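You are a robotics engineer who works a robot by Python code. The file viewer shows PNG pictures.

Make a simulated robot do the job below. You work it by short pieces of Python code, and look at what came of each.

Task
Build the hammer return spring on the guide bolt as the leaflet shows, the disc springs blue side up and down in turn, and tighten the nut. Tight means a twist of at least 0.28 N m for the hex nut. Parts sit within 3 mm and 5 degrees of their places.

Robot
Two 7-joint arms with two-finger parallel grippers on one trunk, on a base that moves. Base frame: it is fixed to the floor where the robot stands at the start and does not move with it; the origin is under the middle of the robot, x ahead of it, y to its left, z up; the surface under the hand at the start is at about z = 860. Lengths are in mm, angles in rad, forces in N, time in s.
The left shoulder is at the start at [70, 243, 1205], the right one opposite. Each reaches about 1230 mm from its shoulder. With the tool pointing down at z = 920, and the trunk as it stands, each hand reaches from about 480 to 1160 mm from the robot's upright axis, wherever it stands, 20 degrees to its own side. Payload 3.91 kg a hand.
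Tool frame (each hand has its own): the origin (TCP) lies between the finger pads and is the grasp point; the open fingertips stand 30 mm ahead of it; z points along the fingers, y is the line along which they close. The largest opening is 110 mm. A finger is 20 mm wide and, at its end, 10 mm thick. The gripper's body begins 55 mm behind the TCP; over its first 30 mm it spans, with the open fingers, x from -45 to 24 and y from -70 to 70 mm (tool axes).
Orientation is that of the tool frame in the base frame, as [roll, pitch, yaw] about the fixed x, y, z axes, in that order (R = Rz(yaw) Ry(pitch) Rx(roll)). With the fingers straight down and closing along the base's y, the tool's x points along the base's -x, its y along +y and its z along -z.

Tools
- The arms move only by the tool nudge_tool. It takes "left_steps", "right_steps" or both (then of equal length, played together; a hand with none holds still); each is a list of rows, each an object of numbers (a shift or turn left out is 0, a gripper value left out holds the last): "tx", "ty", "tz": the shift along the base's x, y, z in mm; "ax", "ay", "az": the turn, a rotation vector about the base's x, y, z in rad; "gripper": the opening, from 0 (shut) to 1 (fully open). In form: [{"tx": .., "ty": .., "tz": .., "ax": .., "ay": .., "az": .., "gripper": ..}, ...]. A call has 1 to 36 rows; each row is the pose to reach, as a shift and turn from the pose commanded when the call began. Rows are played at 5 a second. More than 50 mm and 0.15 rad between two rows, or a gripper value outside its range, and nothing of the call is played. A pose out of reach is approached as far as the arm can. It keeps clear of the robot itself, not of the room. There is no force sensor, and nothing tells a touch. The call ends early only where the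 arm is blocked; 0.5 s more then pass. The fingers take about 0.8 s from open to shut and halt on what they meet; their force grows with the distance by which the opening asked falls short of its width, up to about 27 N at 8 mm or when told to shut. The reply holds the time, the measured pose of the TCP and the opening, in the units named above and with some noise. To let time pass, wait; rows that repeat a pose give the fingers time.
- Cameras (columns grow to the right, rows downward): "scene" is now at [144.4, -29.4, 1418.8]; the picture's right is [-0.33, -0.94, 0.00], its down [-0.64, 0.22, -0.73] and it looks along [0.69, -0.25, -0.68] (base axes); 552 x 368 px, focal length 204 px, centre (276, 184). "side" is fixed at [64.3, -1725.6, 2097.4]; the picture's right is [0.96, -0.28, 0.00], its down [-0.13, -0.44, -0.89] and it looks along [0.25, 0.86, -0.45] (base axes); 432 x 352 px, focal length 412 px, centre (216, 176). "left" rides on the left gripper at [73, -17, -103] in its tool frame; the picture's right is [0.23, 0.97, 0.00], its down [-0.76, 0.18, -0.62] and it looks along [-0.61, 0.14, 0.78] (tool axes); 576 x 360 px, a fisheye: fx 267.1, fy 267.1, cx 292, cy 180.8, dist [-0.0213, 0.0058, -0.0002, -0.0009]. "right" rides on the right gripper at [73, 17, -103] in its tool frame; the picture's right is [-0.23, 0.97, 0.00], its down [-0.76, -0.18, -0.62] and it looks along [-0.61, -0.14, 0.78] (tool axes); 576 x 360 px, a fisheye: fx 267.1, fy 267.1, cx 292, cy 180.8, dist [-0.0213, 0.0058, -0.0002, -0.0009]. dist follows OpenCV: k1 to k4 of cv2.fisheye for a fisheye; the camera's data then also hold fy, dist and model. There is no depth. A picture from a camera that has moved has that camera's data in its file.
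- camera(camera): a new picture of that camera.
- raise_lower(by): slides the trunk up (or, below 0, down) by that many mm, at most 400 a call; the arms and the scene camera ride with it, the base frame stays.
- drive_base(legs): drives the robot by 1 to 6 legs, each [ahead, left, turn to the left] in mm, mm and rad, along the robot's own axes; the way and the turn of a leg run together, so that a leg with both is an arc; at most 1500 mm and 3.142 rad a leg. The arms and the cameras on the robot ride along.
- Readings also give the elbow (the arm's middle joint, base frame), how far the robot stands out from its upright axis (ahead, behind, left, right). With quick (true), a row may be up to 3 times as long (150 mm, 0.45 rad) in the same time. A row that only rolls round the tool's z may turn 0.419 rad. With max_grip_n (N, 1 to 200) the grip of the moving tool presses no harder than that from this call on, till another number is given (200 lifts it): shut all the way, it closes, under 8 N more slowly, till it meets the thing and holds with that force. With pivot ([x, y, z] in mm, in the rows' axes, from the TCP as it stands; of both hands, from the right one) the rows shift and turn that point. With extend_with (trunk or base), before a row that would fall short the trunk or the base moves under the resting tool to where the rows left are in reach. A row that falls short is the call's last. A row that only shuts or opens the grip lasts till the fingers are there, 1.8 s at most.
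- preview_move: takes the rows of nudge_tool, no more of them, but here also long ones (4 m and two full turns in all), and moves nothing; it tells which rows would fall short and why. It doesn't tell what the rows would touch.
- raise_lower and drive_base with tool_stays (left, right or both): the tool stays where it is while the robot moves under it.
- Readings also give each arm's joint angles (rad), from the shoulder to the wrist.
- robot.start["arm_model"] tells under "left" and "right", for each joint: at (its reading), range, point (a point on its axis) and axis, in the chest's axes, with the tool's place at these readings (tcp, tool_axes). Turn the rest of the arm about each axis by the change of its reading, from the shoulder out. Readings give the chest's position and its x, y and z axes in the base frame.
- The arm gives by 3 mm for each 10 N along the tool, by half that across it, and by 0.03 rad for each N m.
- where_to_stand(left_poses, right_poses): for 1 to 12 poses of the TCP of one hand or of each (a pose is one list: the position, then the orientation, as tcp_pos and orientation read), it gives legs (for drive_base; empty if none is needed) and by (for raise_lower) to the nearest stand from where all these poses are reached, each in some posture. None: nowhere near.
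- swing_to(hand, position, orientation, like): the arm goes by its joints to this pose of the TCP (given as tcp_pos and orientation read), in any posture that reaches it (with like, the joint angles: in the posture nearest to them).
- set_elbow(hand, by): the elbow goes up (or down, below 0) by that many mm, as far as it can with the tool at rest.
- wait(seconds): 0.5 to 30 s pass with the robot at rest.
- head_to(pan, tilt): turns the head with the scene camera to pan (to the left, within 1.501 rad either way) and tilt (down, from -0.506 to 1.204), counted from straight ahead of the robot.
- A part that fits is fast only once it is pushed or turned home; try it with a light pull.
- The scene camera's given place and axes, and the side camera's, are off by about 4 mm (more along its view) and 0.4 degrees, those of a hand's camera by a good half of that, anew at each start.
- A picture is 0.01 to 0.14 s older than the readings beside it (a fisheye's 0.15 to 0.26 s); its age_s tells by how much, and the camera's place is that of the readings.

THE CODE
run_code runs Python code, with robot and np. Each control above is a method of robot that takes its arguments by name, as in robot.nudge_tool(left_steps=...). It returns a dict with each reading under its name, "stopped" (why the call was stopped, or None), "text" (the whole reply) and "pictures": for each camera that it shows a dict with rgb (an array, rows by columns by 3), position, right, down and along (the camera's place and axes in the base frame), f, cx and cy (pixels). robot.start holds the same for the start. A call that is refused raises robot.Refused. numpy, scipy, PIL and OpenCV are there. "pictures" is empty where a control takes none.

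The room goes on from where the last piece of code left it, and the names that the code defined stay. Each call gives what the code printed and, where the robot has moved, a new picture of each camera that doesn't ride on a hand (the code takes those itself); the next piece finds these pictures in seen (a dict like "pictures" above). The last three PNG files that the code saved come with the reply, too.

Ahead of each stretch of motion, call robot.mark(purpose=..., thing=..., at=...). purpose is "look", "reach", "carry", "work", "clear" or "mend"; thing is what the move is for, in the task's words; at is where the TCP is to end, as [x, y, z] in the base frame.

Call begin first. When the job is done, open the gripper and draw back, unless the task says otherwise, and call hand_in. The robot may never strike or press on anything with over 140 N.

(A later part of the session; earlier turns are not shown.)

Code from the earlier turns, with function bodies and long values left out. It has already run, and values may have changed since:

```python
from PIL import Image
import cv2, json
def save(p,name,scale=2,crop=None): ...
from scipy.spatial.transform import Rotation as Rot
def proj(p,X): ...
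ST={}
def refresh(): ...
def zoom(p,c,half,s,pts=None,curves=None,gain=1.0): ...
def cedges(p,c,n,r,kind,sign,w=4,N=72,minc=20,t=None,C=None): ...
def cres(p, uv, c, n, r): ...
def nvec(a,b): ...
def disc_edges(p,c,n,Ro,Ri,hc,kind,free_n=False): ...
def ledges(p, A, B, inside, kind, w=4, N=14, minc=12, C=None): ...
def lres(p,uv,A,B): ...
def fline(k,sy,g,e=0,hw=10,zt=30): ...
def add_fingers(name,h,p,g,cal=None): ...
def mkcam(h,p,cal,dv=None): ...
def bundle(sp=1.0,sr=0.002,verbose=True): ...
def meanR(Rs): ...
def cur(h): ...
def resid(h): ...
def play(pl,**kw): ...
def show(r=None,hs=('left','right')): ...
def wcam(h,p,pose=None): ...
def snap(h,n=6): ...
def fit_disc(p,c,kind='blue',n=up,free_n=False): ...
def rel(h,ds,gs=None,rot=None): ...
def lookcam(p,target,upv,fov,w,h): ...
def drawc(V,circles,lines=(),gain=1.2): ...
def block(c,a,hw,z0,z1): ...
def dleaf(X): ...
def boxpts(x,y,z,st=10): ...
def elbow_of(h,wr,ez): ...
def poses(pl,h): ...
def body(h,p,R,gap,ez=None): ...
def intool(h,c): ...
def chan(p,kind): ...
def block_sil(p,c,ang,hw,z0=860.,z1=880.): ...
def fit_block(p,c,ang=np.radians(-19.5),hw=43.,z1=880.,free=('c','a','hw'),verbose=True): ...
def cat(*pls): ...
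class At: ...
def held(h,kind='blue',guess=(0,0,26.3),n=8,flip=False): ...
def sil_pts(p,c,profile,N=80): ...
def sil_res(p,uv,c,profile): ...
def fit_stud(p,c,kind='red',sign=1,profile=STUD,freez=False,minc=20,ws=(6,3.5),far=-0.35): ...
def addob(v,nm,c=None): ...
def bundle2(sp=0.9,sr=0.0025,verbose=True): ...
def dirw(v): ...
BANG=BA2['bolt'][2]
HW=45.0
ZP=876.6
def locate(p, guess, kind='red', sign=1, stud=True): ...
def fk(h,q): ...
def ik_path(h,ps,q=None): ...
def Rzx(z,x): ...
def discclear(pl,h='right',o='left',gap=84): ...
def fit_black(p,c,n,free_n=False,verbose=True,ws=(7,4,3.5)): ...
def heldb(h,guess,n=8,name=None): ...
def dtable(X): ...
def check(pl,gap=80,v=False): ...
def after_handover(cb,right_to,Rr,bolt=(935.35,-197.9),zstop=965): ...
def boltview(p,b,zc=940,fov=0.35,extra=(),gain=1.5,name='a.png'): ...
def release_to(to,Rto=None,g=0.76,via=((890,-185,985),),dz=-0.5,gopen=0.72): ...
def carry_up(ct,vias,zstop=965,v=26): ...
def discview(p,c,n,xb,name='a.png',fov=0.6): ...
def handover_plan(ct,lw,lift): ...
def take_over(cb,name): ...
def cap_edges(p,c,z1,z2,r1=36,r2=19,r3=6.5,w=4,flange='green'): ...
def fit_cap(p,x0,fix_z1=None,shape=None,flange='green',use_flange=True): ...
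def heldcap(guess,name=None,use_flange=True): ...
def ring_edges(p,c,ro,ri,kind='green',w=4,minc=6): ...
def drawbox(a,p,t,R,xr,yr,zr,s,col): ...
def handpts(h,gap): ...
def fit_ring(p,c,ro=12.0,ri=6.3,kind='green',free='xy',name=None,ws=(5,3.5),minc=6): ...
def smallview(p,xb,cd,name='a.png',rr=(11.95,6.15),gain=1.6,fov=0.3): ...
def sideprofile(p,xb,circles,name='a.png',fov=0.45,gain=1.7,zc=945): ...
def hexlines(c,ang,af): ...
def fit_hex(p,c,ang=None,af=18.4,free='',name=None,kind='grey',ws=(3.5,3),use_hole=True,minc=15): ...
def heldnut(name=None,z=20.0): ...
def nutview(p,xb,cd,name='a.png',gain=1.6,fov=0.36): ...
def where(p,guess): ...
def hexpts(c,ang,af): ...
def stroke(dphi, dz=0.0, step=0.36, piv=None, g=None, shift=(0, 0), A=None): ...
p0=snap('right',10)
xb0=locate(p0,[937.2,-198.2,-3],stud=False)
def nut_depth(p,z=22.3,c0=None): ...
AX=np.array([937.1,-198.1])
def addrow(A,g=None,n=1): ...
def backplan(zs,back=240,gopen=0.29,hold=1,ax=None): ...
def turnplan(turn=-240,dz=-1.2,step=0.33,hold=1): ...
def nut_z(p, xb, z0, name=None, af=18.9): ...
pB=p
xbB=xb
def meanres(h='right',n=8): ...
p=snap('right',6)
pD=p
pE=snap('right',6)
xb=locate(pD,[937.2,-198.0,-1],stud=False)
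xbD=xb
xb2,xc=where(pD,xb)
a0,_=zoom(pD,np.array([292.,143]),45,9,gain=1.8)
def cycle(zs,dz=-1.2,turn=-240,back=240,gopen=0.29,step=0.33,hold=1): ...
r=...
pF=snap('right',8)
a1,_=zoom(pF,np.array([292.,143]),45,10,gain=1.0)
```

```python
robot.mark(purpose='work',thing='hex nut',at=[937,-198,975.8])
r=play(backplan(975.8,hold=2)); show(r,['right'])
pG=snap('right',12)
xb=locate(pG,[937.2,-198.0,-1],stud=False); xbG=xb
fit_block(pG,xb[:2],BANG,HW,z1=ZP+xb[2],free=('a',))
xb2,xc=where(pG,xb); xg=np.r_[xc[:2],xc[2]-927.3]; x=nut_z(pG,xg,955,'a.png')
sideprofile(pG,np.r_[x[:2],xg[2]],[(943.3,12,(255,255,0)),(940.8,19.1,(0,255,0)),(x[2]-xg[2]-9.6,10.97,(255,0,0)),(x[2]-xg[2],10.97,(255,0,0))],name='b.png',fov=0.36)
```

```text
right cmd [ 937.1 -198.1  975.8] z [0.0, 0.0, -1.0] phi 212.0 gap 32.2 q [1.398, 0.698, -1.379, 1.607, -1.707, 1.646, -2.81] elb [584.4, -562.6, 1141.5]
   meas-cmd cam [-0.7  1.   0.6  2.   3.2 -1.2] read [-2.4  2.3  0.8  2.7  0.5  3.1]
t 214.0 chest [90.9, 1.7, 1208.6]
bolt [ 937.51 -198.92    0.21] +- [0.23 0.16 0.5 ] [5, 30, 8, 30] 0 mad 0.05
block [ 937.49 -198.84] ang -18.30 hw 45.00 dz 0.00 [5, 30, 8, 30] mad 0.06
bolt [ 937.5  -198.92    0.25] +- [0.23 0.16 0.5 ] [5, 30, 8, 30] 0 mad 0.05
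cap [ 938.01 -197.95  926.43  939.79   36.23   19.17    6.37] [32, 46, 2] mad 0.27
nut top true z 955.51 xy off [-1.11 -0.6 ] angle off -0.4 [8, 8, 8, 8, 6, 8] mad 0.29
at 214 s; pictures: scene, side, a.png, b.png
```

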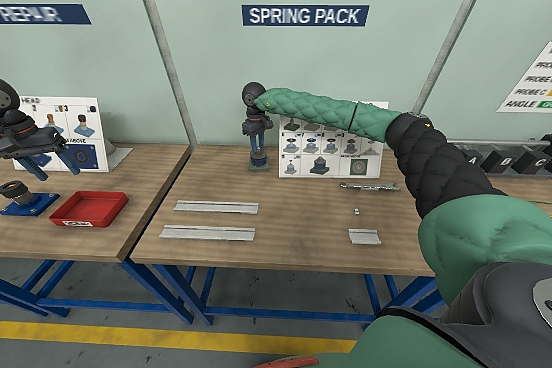

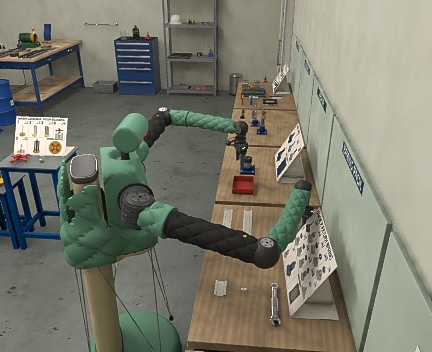

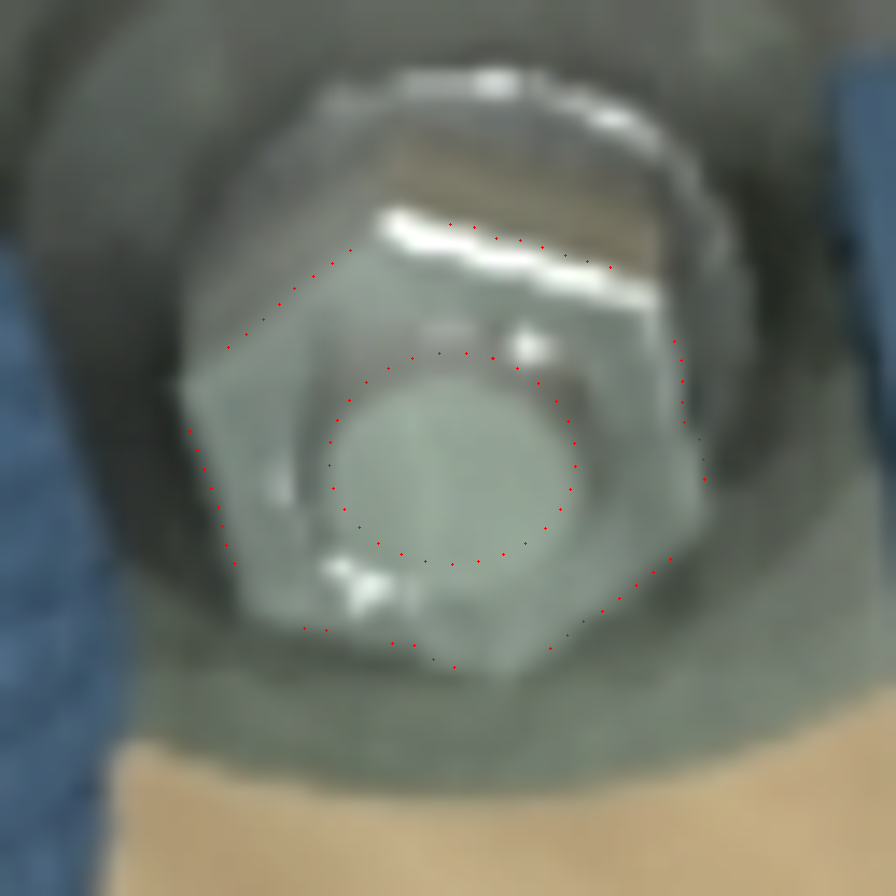

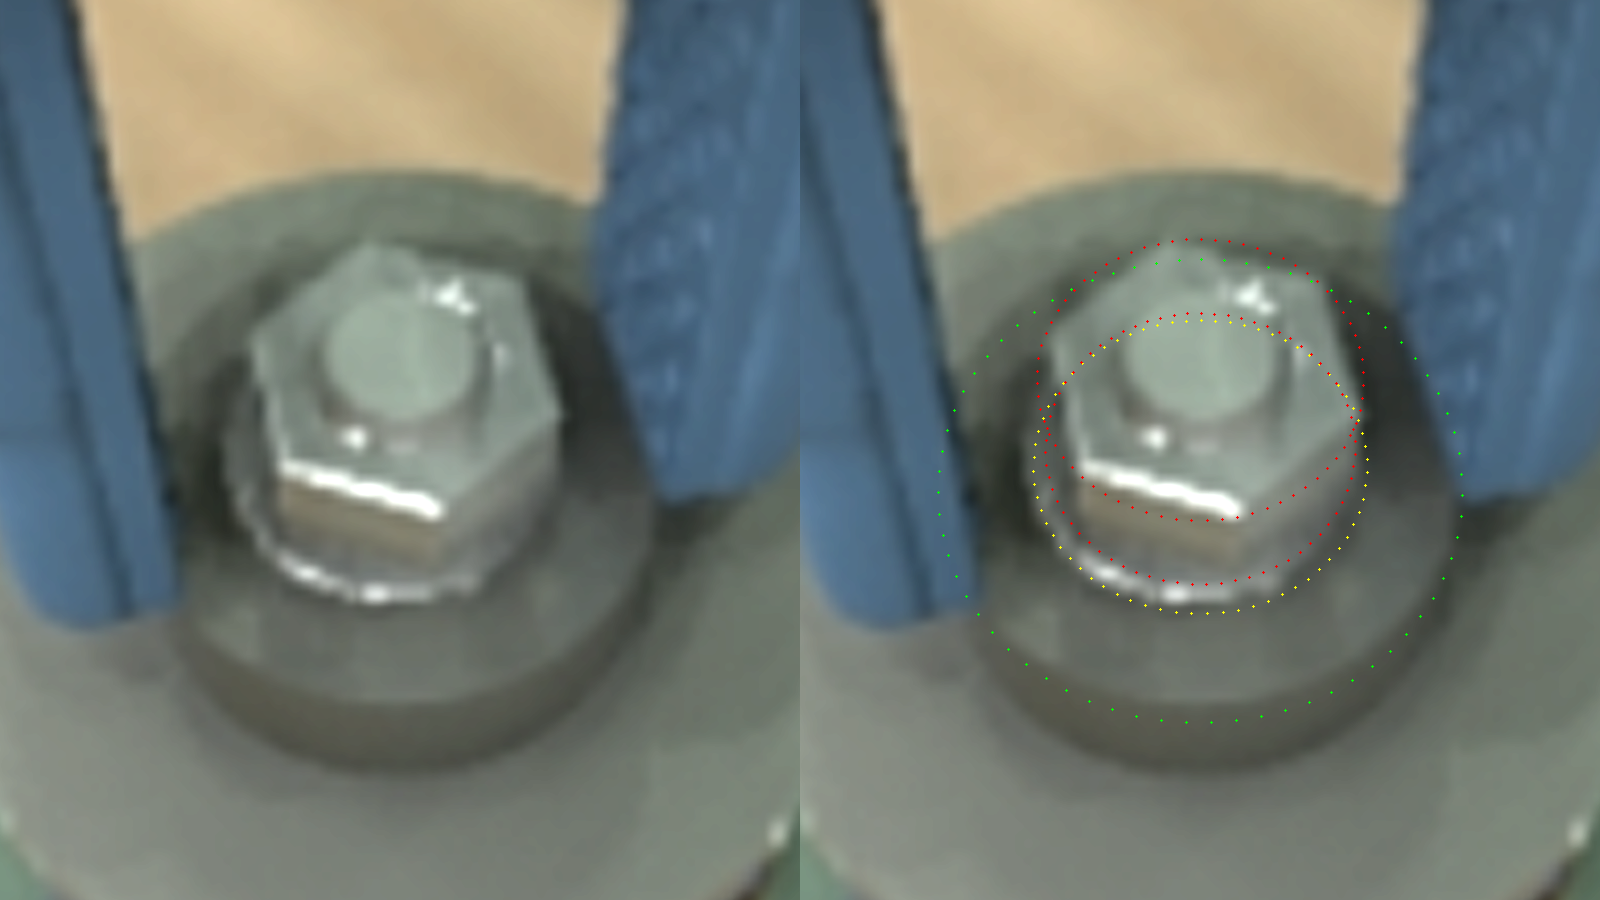

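```python
def seg(d,dz=0.,step=0.22,close=False,hold=0):
    A=At()
    if close: addrow(A,0.0)
    stroke(d,dz,step,None,0.0,A=A); addrow(A,None,hold); return A.plan()
def phi(): R=cur('right')[1]; return np.degrees(np.arctan2(R[1,0],R[0,0]))
def tstate():
    e=resid('right'); az=(e[0][5]+e[1][5])/2
    print('phi %.0f az cam %.1f read %.1f gap %.1f j7 %.3f z res %.1f xy'%(phi()%360,e[0][5],e[1][5],ST['right_finger_gap'],ST['right_joint angles'][6],(e[0][2]+e[1][2])/2),((e[0][:2]+e[1][:2])/2).round(1),'t',ST['time']); return az,ST['right_finger_gap']
robot.mark(purpose='work',thing='hex nut',at=[937,-198,975])
for i in range(6):
    r=play(seg(-40,-0.15,close=(i==0))); az,g=tstate()
    if r['stopped'] or g>18.9 or az>6: break
pH=snap('right',8); save(pH,'a.png',2)
a1,_=zoom(pH,np.array([292.,143]),45,10,gain=1.4); Image.fromarray(a1).save('b.png')
```

```text
phi 172 az cam 2.5 read 2.0 gap 18.1 j7 -2.117 z res 1.0 xy [0.2 1.4] t 215.9
phi 132 az cam 4.0 read 3.2 gap 18.1 j7 -1.424 z res 1.7 xy [-1.2  1.5] t 217.3
phi 92 az cam -0.7 read -0.7 gap 18.1 j7 -0.724 z res 1.2 xy [-1.6  0.4] t 218.8
phi 52 az cam 7.6 read 8.4 gap 18.1 j7 -0.037 z res 1.2 xy [-1.7 -0.2] t 220.1
at 220 s; pictures: scene, side, a.png, b.png
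```

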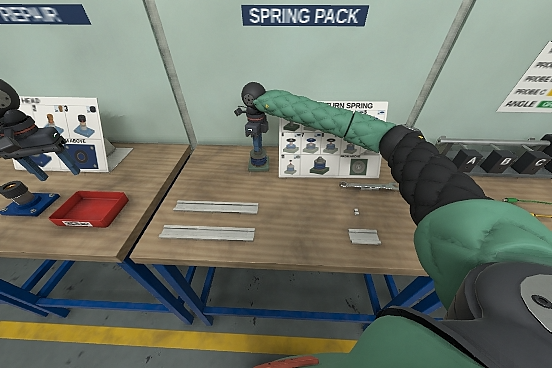

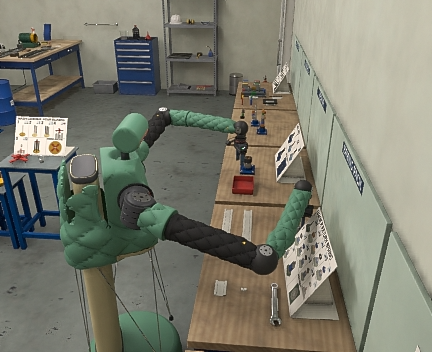

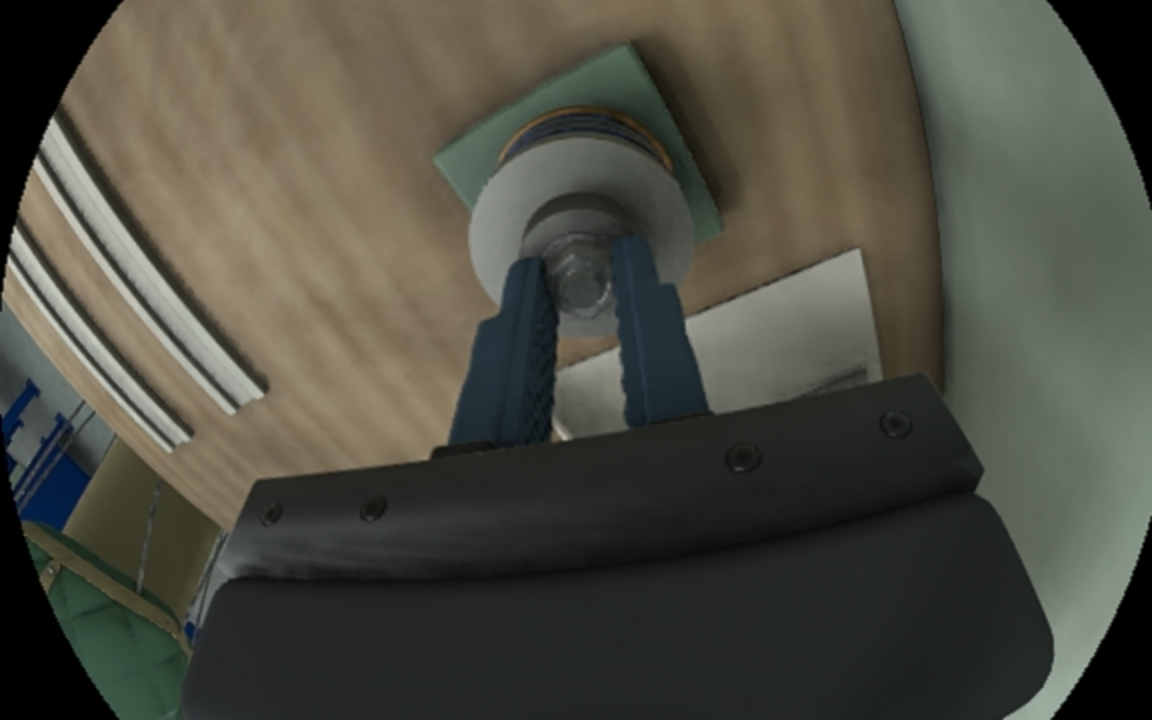

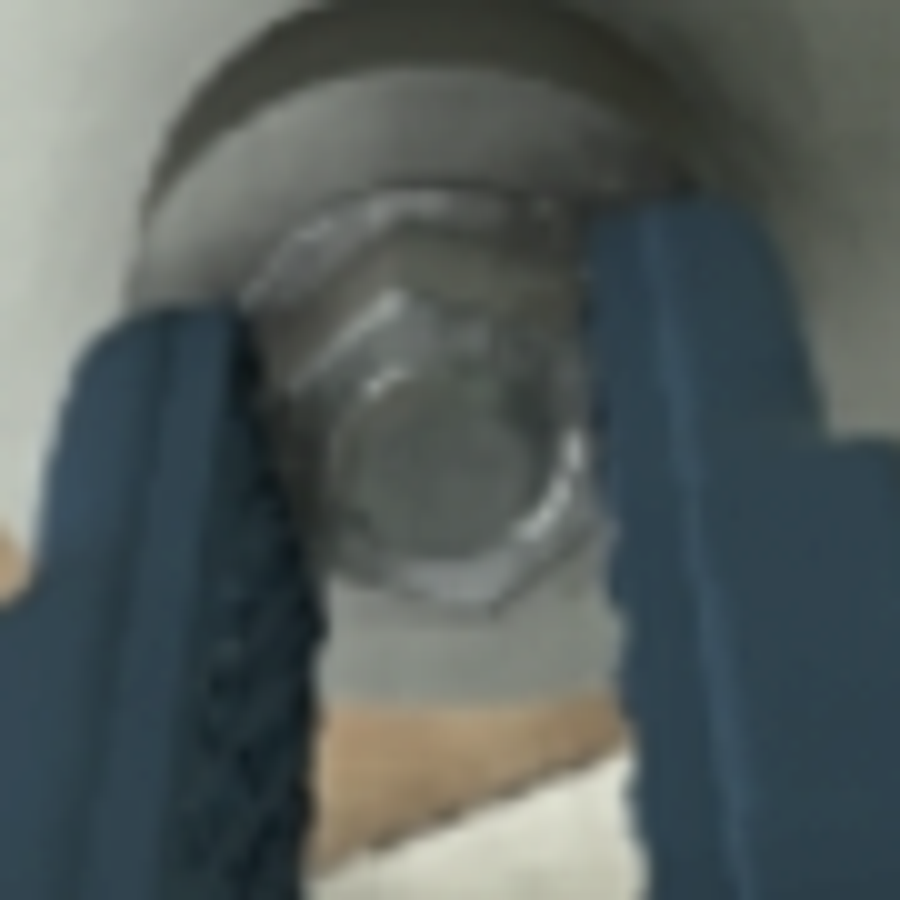

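```python
refresh(); tstate()
xb=locate(pH,[937.2,-198.0,-1],stud=False); fit_block(pH,xb[:2],BANG,HW,z1=ZP+xb[2],free=('a',))
for i in range(3):
    q=robot.camera(camera='right'); print(q['text'][:400]); print({k:v for k,v in q['pictures']['right'].items() if k!='rgb'})
```

```text
phi 52 az cam 7.6 read 8.4 gap 18.1 j7 -0.037 z res 1.2 xy [-1.7 -0.2] t 220.1
bolt [ 939.26 -198.26    0.97] +- [0.26 0.38 0.76] [6, 8, 30, 6] 0 mad 0.35
block [ 938.   -197.58] ang -21.50 hw 45.00 dz -0.00 [9, 9, 30, 4] mad 0.24
taken
{'position': array([ 995.2, -150.1, 1079.6]), 'right': array([ 0.63, -0.77,  0.  ]), 'down': array([-0.6 , -0.49,  0.63]), 'along': array([-0.49, -0.4 , -0.77]), 'f': 267.1, 'cx': 292.0, 'cy': 180.8, 'fy': 267.1, 'dist': array([-0.02,  0.01, -0.  , -0.  ]), 'model': 'fisheye', 'age_s': 0.239}
taken
{'position': array([ 995.2, -150.1, 1079.6]), 'right': array([ 0.63, -0.77,  0.  ]), 'down': array([-0.6 , -0.49,  0.63]), 'along': array([-0.49, -0.4 , -0.77]), 'f': 267.1, 'cx': 292.0, 'cy': 180.8, 'fy': 267.1, 'dist': array([-0.02,  0.01, -0.  , -0.  ]), 'model': 'fisheye', 'age_s': 0.239}
taken
{'position': array([ 995.2, -150.1, 1079.6]), 'right': array([ 0.63, -0.77,  0.  ]), 'down': array([-0.6 , -0.49,  0.63]), 'along': array([-0.49, -0.4 , -0.77]), 'f': 267.1, 'cx': 292.0, 'cy': 180.8, 'fy': 267.1, 'dist': array([-0.02,  0.01, -0.  , -0.  ]), 'model': 'fisheye', 'age_s': 0.239}
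at 220 s; pictures: none, as the robot has not moved
```

```python
r=play(seg(-30,-0.1,hold=2)); az,g=tstate()
pH=snap('right',4); save(pH,'a.png',2)
a1,_=zoom(pH,np.array([292.,143]),45,10,gain=1.4); Image.fromarray(a1).save('b.png')
xb=locate(pH,[937.2,-198.0,-1],stud=False); fit_block(pH,xb[:2],BANG,HW,z1=ZP+xb[2],free=('a',))
```

```text
phi 22 az cam 5.0 read 4.0 gap 18.5 j7 0.483 z res 0.9 xy [-1.8  0.7] t 221.3
bolt [ 939.   -197.68    0.32] +- [0.43 0.16 0.61] [1, 3, 30, 11] 0 mad 0.26
block [ 938.29 -197.47] ang -19.31 hw 45.00 dz -0.00 [0, 4, 30, 11] mad 0.19
at 221 s; pictures: scene, side, a.png, b.png
```

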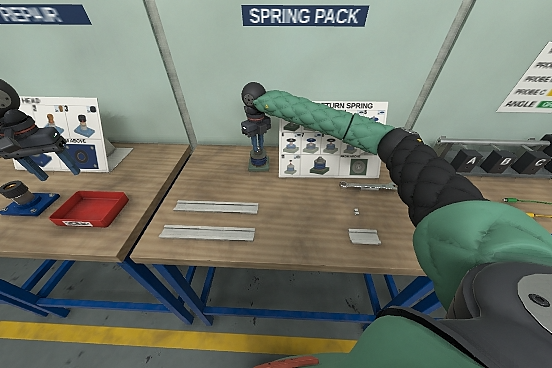

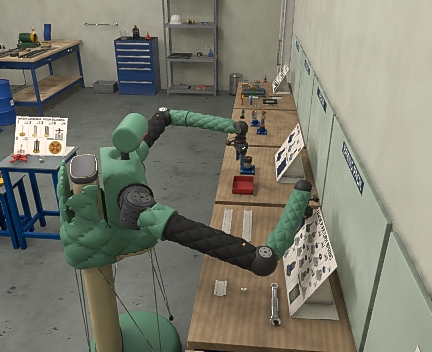

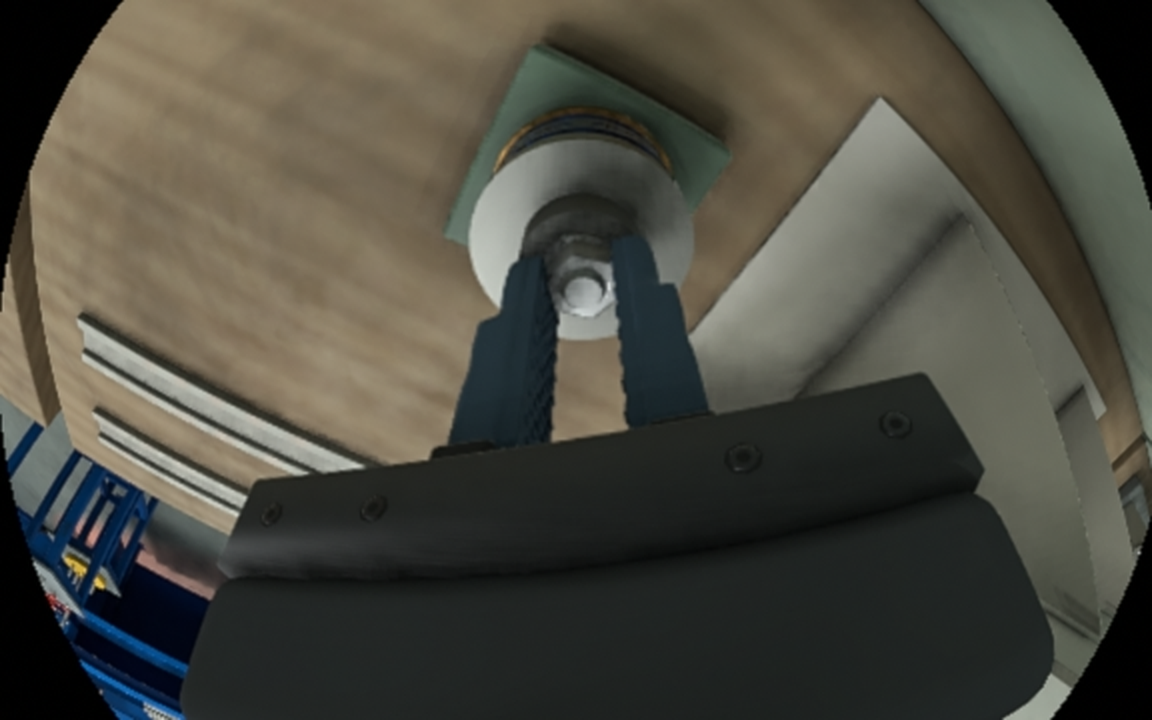

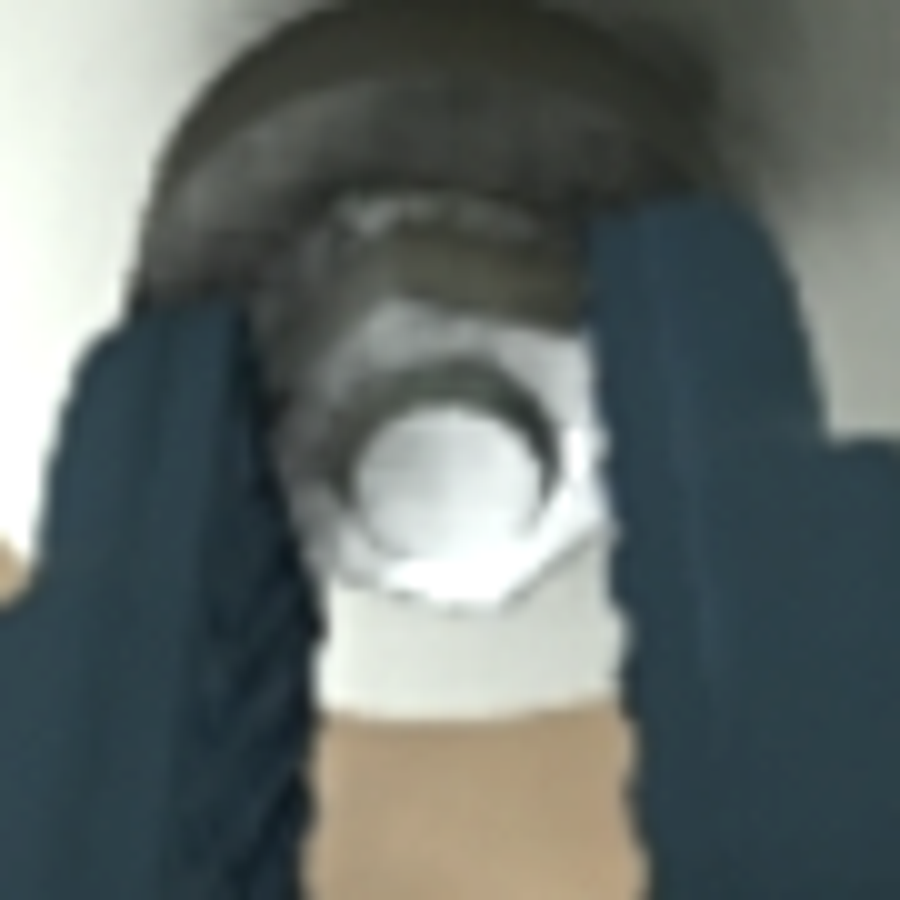

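```python
r=play(seg(-25,-0.1,hold=2)); az,g=tstate()
pH=snap('right',4); save(pH,'a.png',2)
a1,_=zoom(pH,np.array([292.,143]),45,10,gain=1.2); Image.fromarray(a1).save('b.png')
xb=locate(pH,[937.2,-198.0,-1],stud=False); fit_block(pH,xb[:2],BANG,HW,z1=ZP+xb[2],free=('a',))
```

```text
phi 357 az cam 5.9 read 6.4 gap 18.5 j7 0.915 z res 0.9 xy [-1.8  1.3] t 222.4
bolt [ 937.23 -197.92   -0.66] +- [23.71  7.94  0.62] [0, 0, 19, 17] 0 mad 0.27
block [ 937.35 -197.59] ang -19.66 hw 45.00 dz -0.00 [0, 0, 19, 16] mad 0.12
at 222 s; pictures: scene, side, a.png, b.png
```

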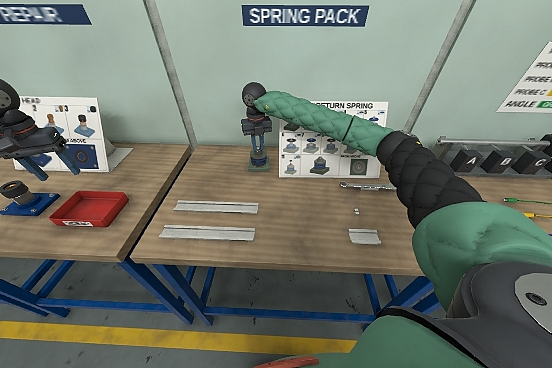

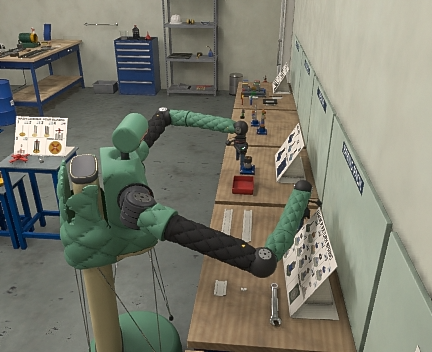

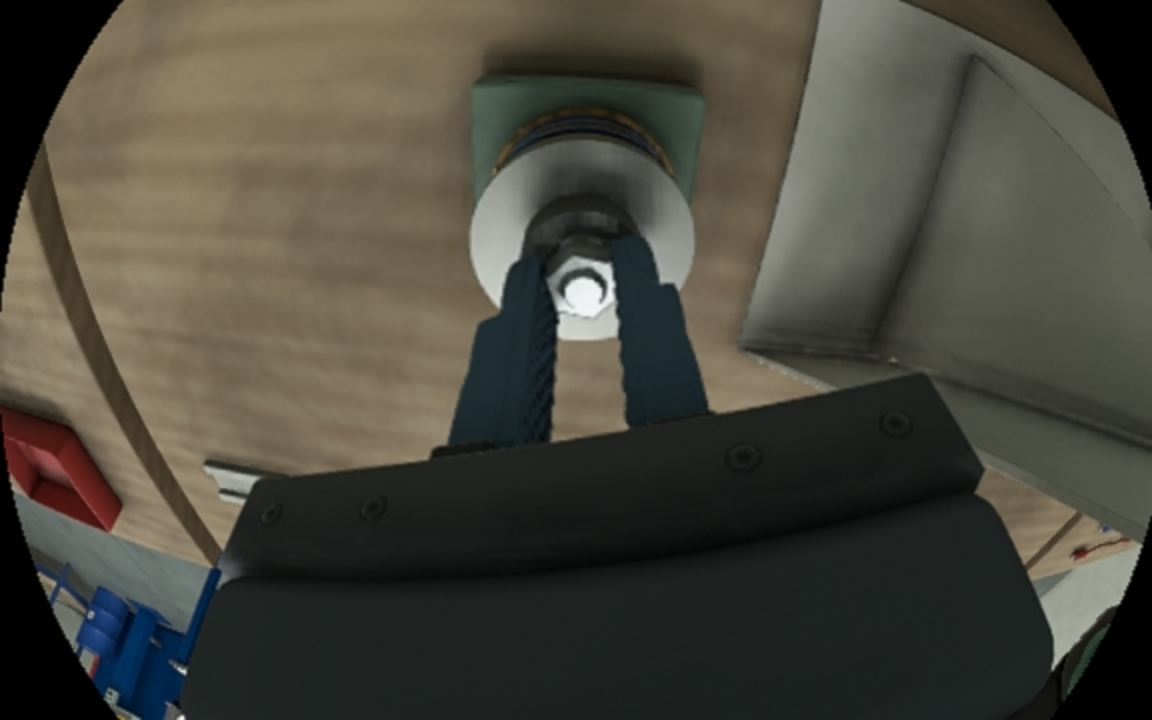

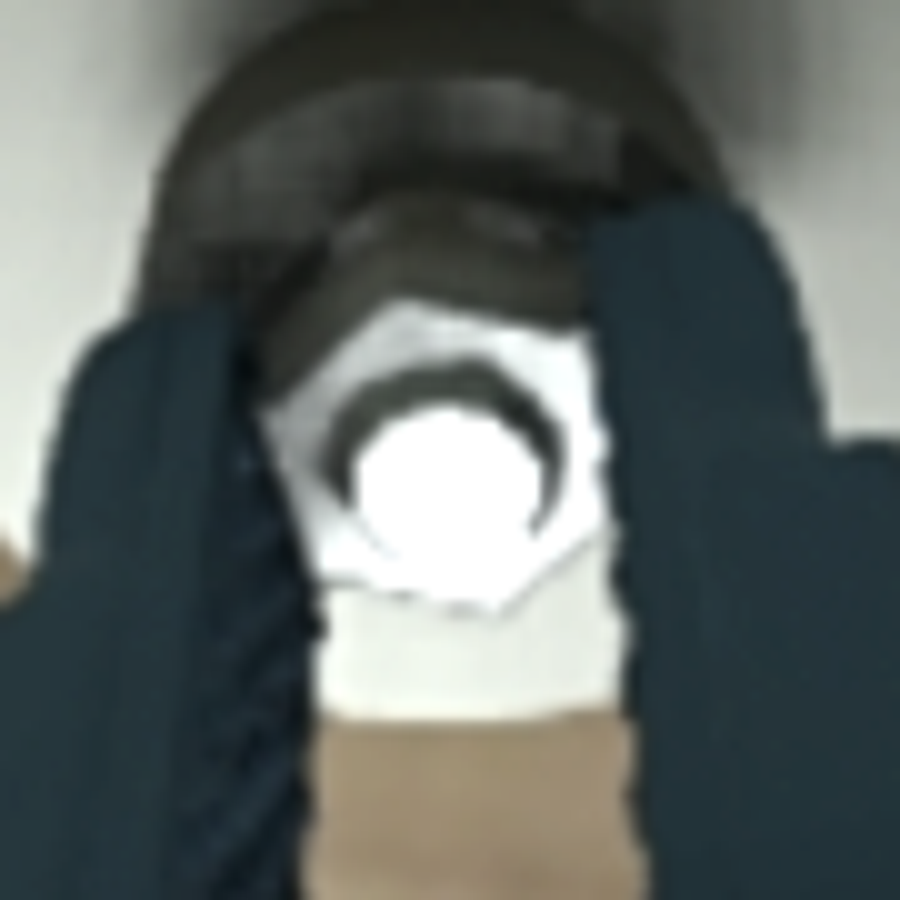

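```python
r=play(seg(-25,-0.1,hold=3)); az,g=tstate(); show(r,['right'])
pI=snap('right',4)
a0,_=zoom(pF,np.array([292.,143]),45,9,gain=1.0);a1,_=zoom(pI,np.array([292.,143]),45,9,gain=1.0); Image.fromarray(np.hstack([a0,a1])).save('b.png')
Image.fromarray(np.vstack([pF['rgb'],pI['rgb']])).resize((1152,1440),Image.LANCZOS).save('a.png')
for q in (pF,pI):
    xb=locate(q,[937.2,-198.0,-1],stud=False); fit_block(q,xb[:2],BANG,HW,z1=ZP+xb[2],free=('a',))
```

```text
phi 332 az cam 3.1 read 3.7 gap 18.6 j7 1.347 z res 2.0 xy [-2.   2.1] t 223.7
right cmd [ 937.1 -198.1  974.9] z [0.0, 0.0, -1.0] phi 332.0 gap 18.6 q [1.241, 0.66, -1.148, 1.604, -1.827, 1.782, 1.347] elb [578.8, -547.3, 1077.1]
   meas-cmd cam [-1.5  2.2  1.5  3.1  5.3  3.1] read [-2.5  1.9  2.5  1.4  6.   3.7]
t 223.7 chest [90.9, 2.2, 1207.1]
bolt [ 937.05 -197.97   -0.1 ] +- [0.5  0.19 0.42] [0, 3, 12, 30] 0 mad 0.10
block [ 937.09 -198.01] ang -18.38 hw 45.00 dz -0.00 [0, 3, 12, 30] mad 0.08
bolt [ 937.49 -198.35   -1.08] +- [0.45 0.2  0.5 ] [0, 3, 11, 30] 0 mad 0.16
block [ 937.59 -198.33] ang -18.79 hw 45.00 dz 0.00 [0, 3, 12, 30] mad 0.12
at 224 s; pictures: scene, side, b.png, a.png
```

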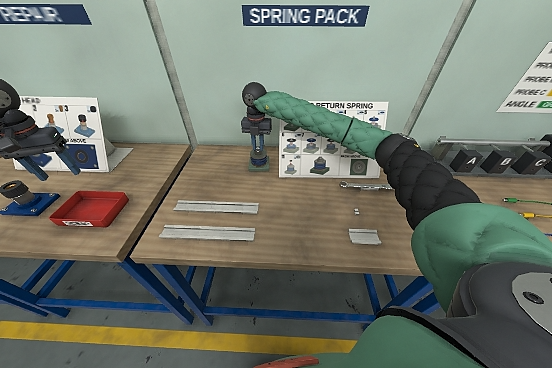

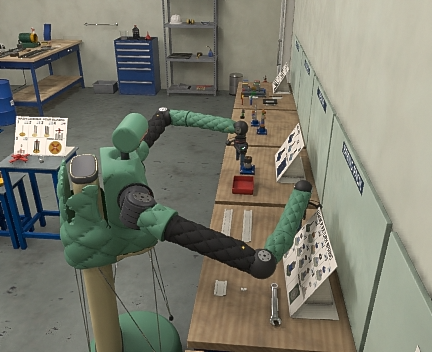

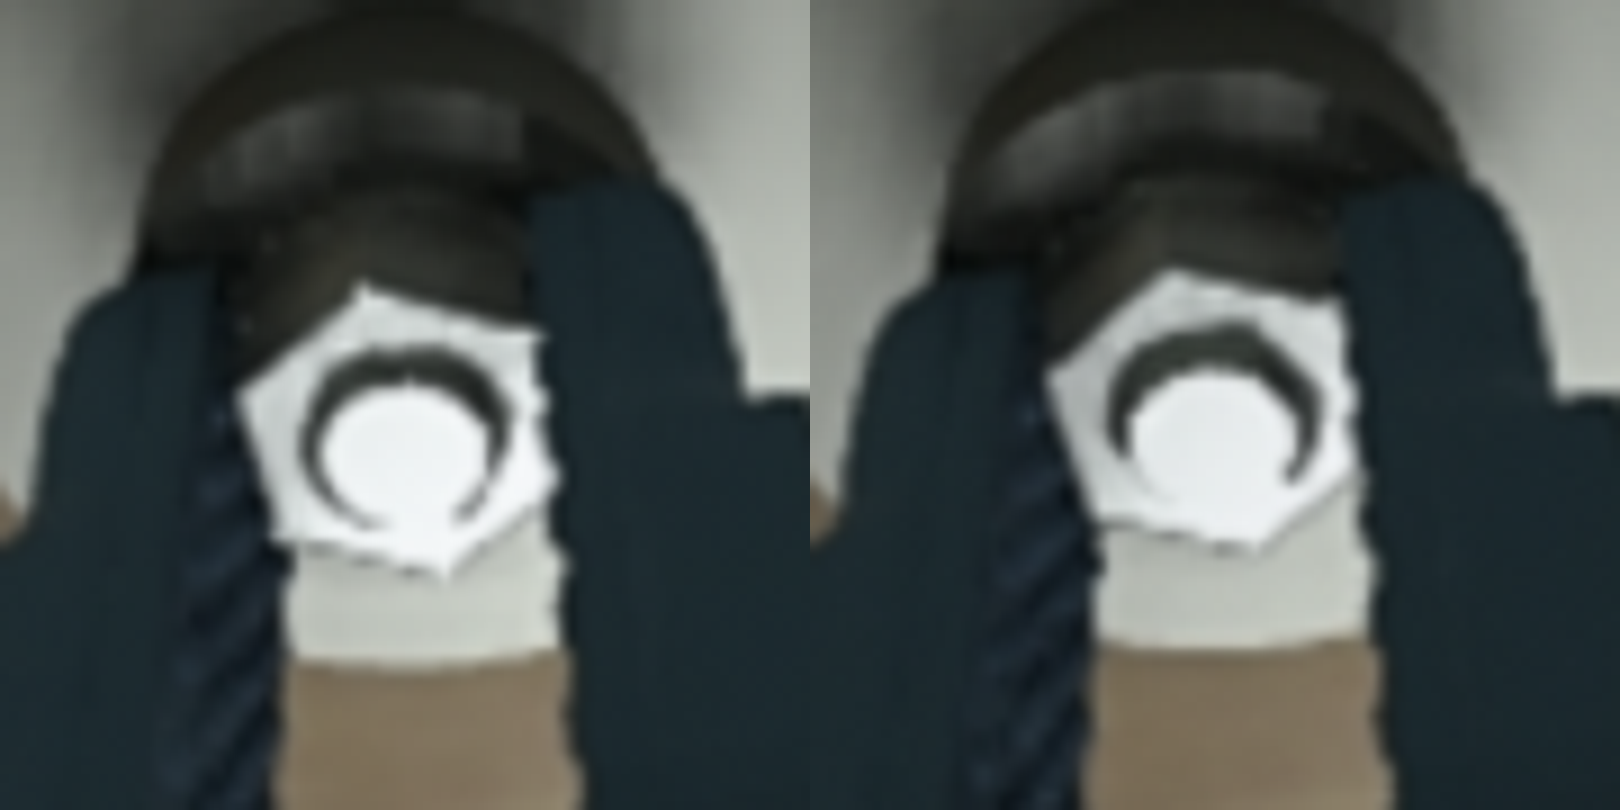

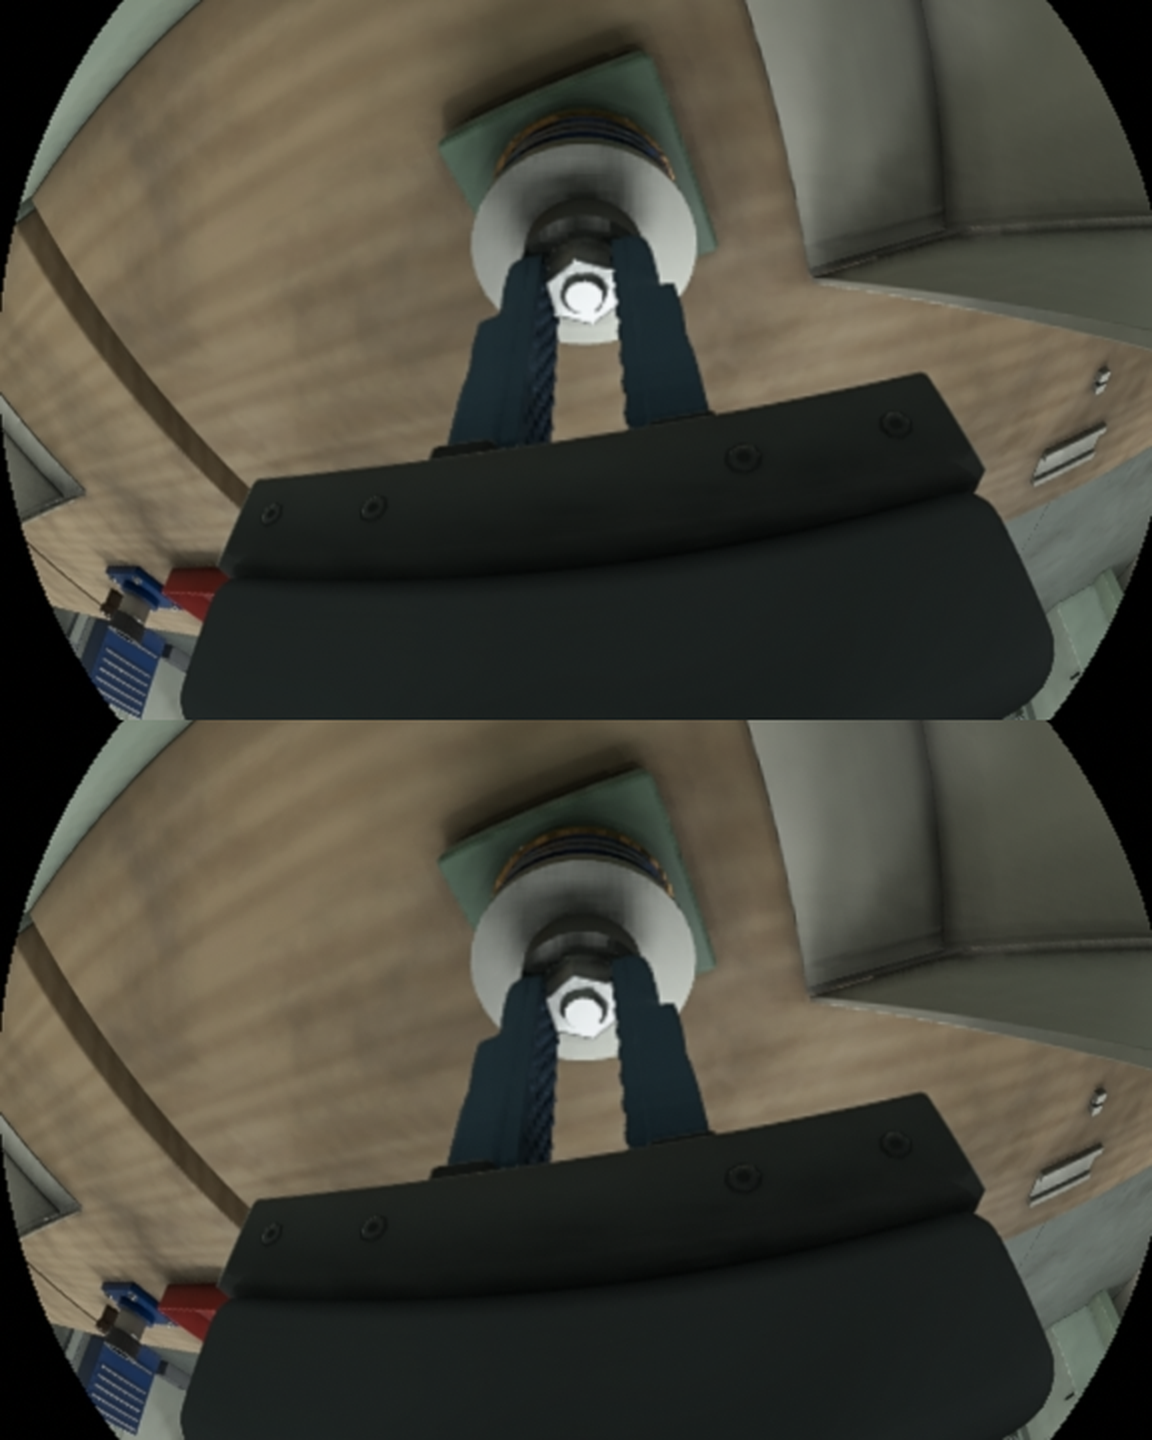

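```python
robot.mark(purpose='work',thing='hex nut',at=[937,-198,974.3])
r=play(backplan(974.5,back=180,hold=1)); tstate()
pJ=snap('right',4)
PS=[]
for i in range(2):
    r=play(seg(-30,-0.1,close=(i==0),hold=2)); az,g=tstate(); PS.append(snap('right',4))
    if r['stopped'] or g>19.2 or az>14: break
Image.fromarray(np.hstack([zoom(q,np.array([292.,143]),40,7,gain=1.6)[0] for q in [pJ]+PS])).save('b.png')
q=PS[-1]; save(q,'a.png',2); xb=locate(q,[937.2,-198.0,-1],stud=False); fit_block(q,xb[:2],BANG,HW,z1=ZP+xb[2],free=('a',))
```

```text
phi 152 az cam 0.3 read 1.1 gap 32.6 j7 -1.768 z res 0.9 xy [-2.3  0.9] t 227.2
phi 122 az cam 10.7 read 9.7 gap 18.6 j7 -1.257 z res 2.2 xy [-2.2  1.4] t 229.2
phi 92 az cam 2.6 read 4.3 gap 21.0 j7 -0.728 z res 2.3 xy [-2.1  1.5] t 230.5
bolt [ 937.2  -197.79   -0.07] +- [0.15 0.27 0.56] [6, 26, 29, 0] 0 mad 0.16
block [ 937.13 -197.6 ] ang -18.98 hw 45.00 dz -0.00 [6, 25, 27, 0] mad 0.14
at 231 s; pictures: scene, side, b.png, a.png
```

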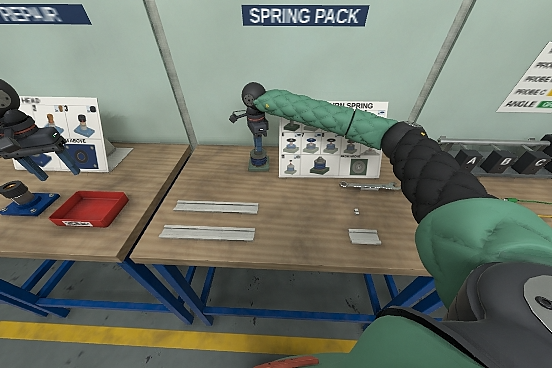

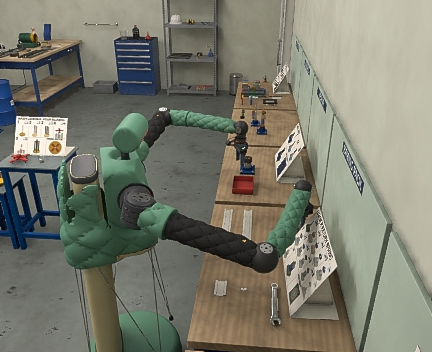

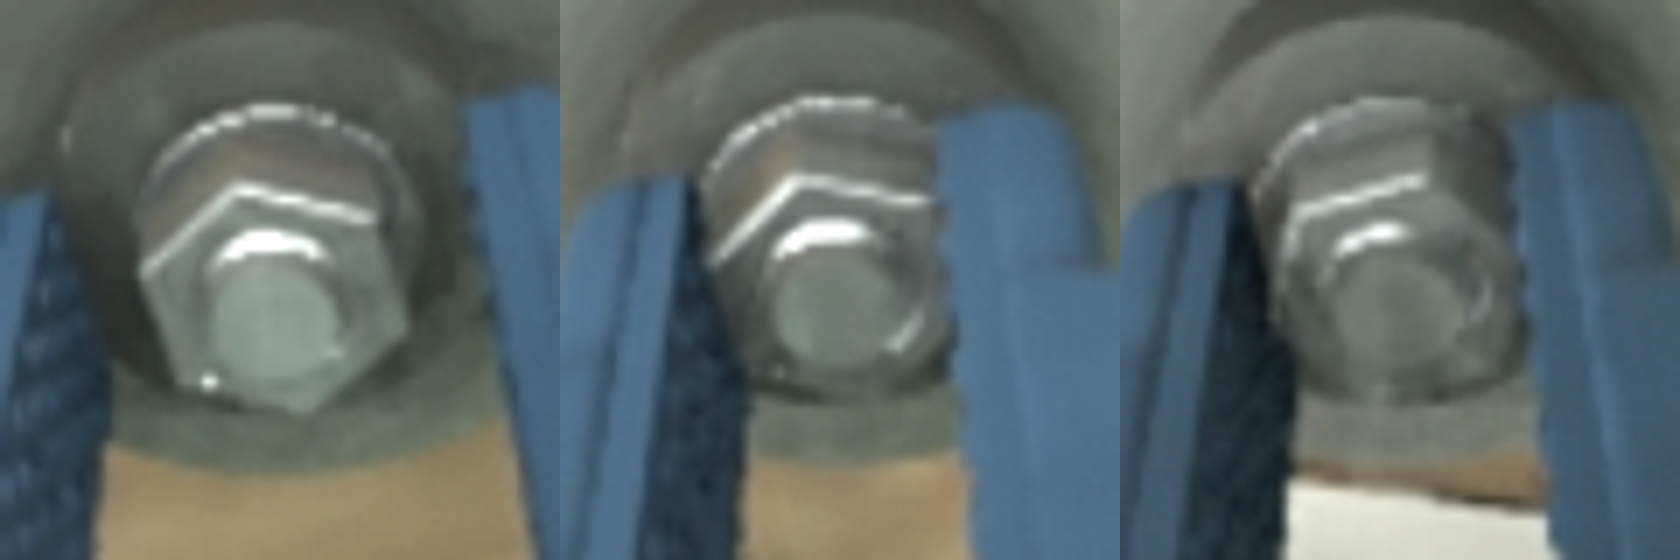

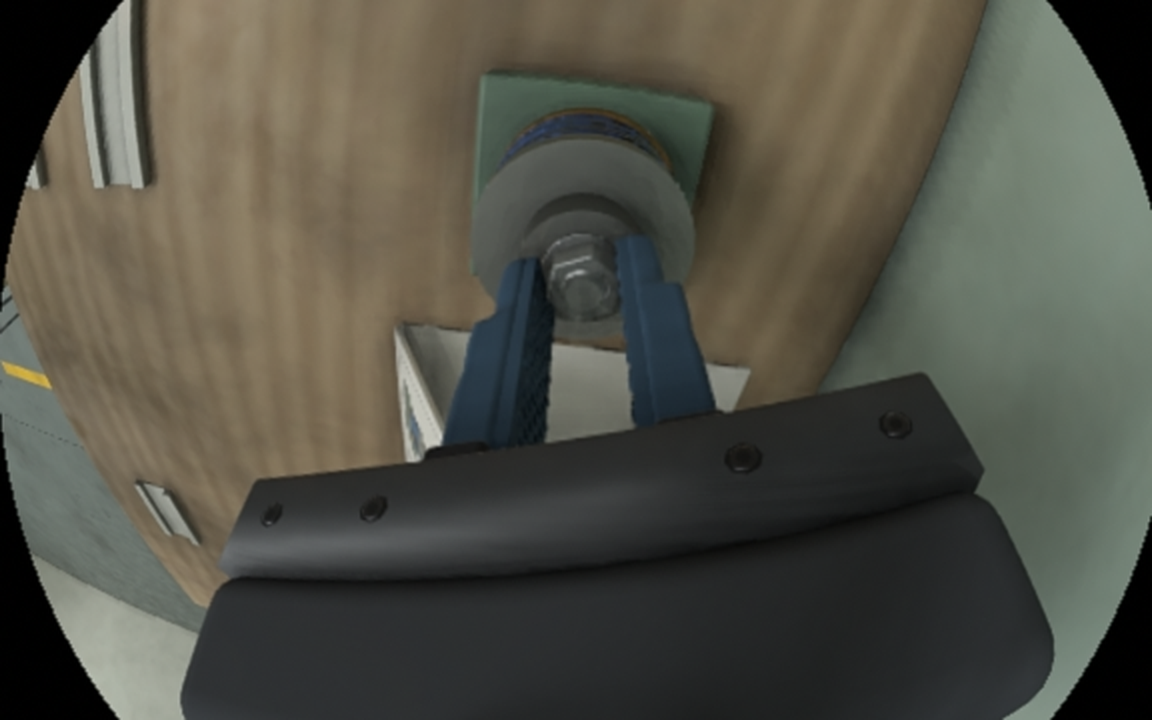

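```python
def nuttop(q,z=953.0,half=22,s=14,gain=1.7,c=None):
    c=np.array([937.1,-198.0]) if c is None else np.array(c)
    n=int(2*half*s); u=(np.arange(n)+.5)/s-half
    X=np.stack(np.broadcast_arrays(c[0]-u[:,None],c[1]-u[None,:],z),-1).reshape(-1,3)
    uv=proj(q,X).reshape(n,n,2).astype(np.float32)
    return np.clip(cv2.remap(q['rgb'],uv[...,0],uv[...,1],cv2.INTER_CUBIC)*gain,0,255).astype(np.uint8)
ims=[nuttop(q,half=18,s=12,gain=g) for q,g in ((pI,1),(pJ,1.7),(PS[0],1.7),(PS[1],1.7))]
Image.fromarray(np.hstack(ims)).save('a.png')
```

```text
at 231 s; pictures: a.png
```

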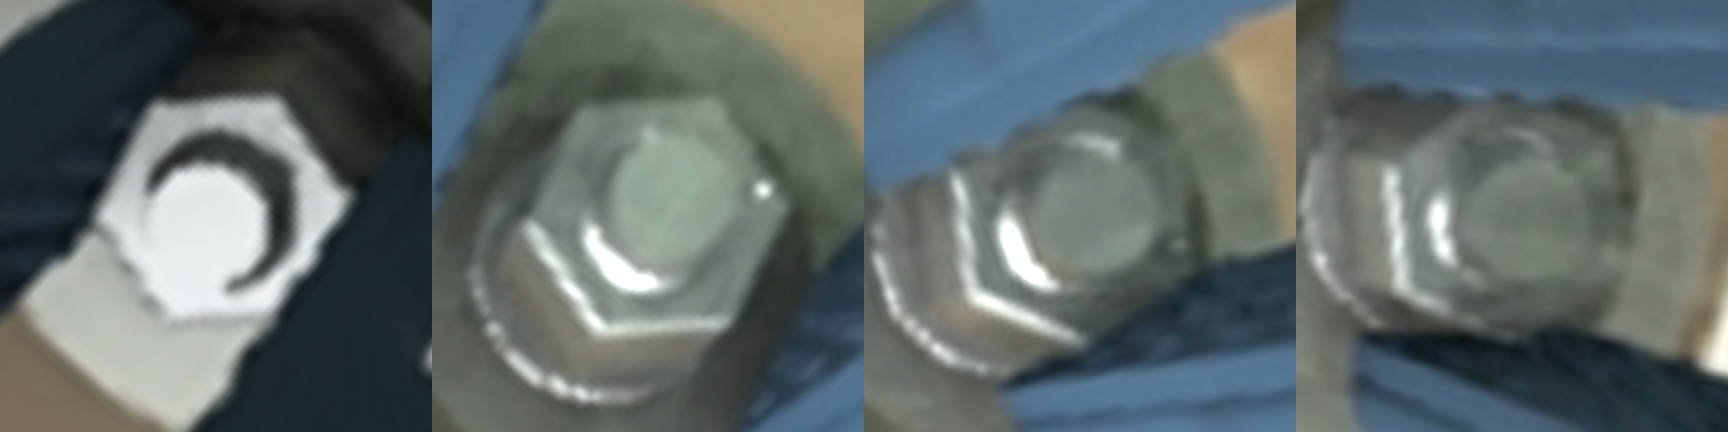

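```python
robot.mark(purpose='work',thing='hex nut',at=[937,-198,974.3])
r=play(backplan(974.3,back=34,gopen=0.26,hold=3)); tstate(); pK=snap('right',10)
A=At(); addrow(A,0.0); addrow(A,0.0)
t,R=cur('right')
A.put('right',t,Rot.from_rotvec([0,0,-0.25]).as_matrix()@R,0.0); addrow(A,None,4)
pl=A.plan(); print(pl)
r=play(pl); tstate(); pL=snap('right',10)
ims=[nuttop(q,half=18,s=14,gain=1.7) for q in (pK,pL)]
Image.fromarray(np.hstack(ims)).save('a.png')
for q in (pK,pL):
    xb=locate(q,[937.2,-198.0,-1],stud=False); fit_block(q,xb[:2],BANG,HW,z1=ZP+xb[2],free=('a',))
```

```text
phi 126 az cam 2.8 read 0.9 gap 28.7 j7 -1.316 z res 0.4 xy [-2.5  2. ] t 232.3
{'right_steps': [{'tx': 0.0, 'ty': 0.0, 'tz': 0.0, 'ax': 0.0, 'ay': 0.0, 'az': 0.0, 'gripper': 0.0}, {'tx': 0.0, 'ty': 0.0, 'tz': 0.0, 'ax': 0.0, 'ay': 0.0, 'az': 0.0, 'gripper': 0.0}, {'tx': 0.0, 'ty': 0.0, 'tz': 0.0, 'ax': 0.0, 'ay': 0.0, 'az': -0.25, 'gripper': 0.0}, {'tx': 0.0, 'ty': 0.0, 'tz': 0.0, 'ax': 0.0, 'ay': 0.0, 'az': -0.25, 'gripper': 0.0}, {'tx': 0.0, 'ty': 0.0, 'tz': 0.0, 'ax': 0.0, 'ay': 0.0, 'az': -0.25, 'gripper': 0.0}, {'tx': 0.0, 'ty': 0.0, 'tz': 0.0, 'ax': 0.0, 'ay': 0.0, 'az': -0.25, 'gripper': 0.0}, {'tx': 0.0, 'ty': 0.0, 'tz': 0.0, 'ax': 0.0, 'ay': 0.0, 'az': -0.25, 'gripper': 0.0}]}
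phi 112 az cam 8.4 read 7.9 gap 19.2 j7 -1.075 z res 1.9 xy [-2.   2.1] t 234.3
bolt [ 937.56 -198.33   -0.23] +- [0.2  0.24 0.64] [7, 30, 30, 6] 0 mad 0.08
block [ 937.4  -198.38] ang -18.88 hw 45.00 dz -0.00 [7, 30, 30, 6] mad 0.10
bolt [ 937.39 -198.77    0.71] +- [0.14 0.26 0.55] [8, 30, 30, 3] 0 mad 0.16
block [ 937.33 -198.82] ang -19.17 hw 45.00 dz -0.00 [9, 30, 30, 4] mad 0.17
at 234 s; pictures: scene, side, a.png
```

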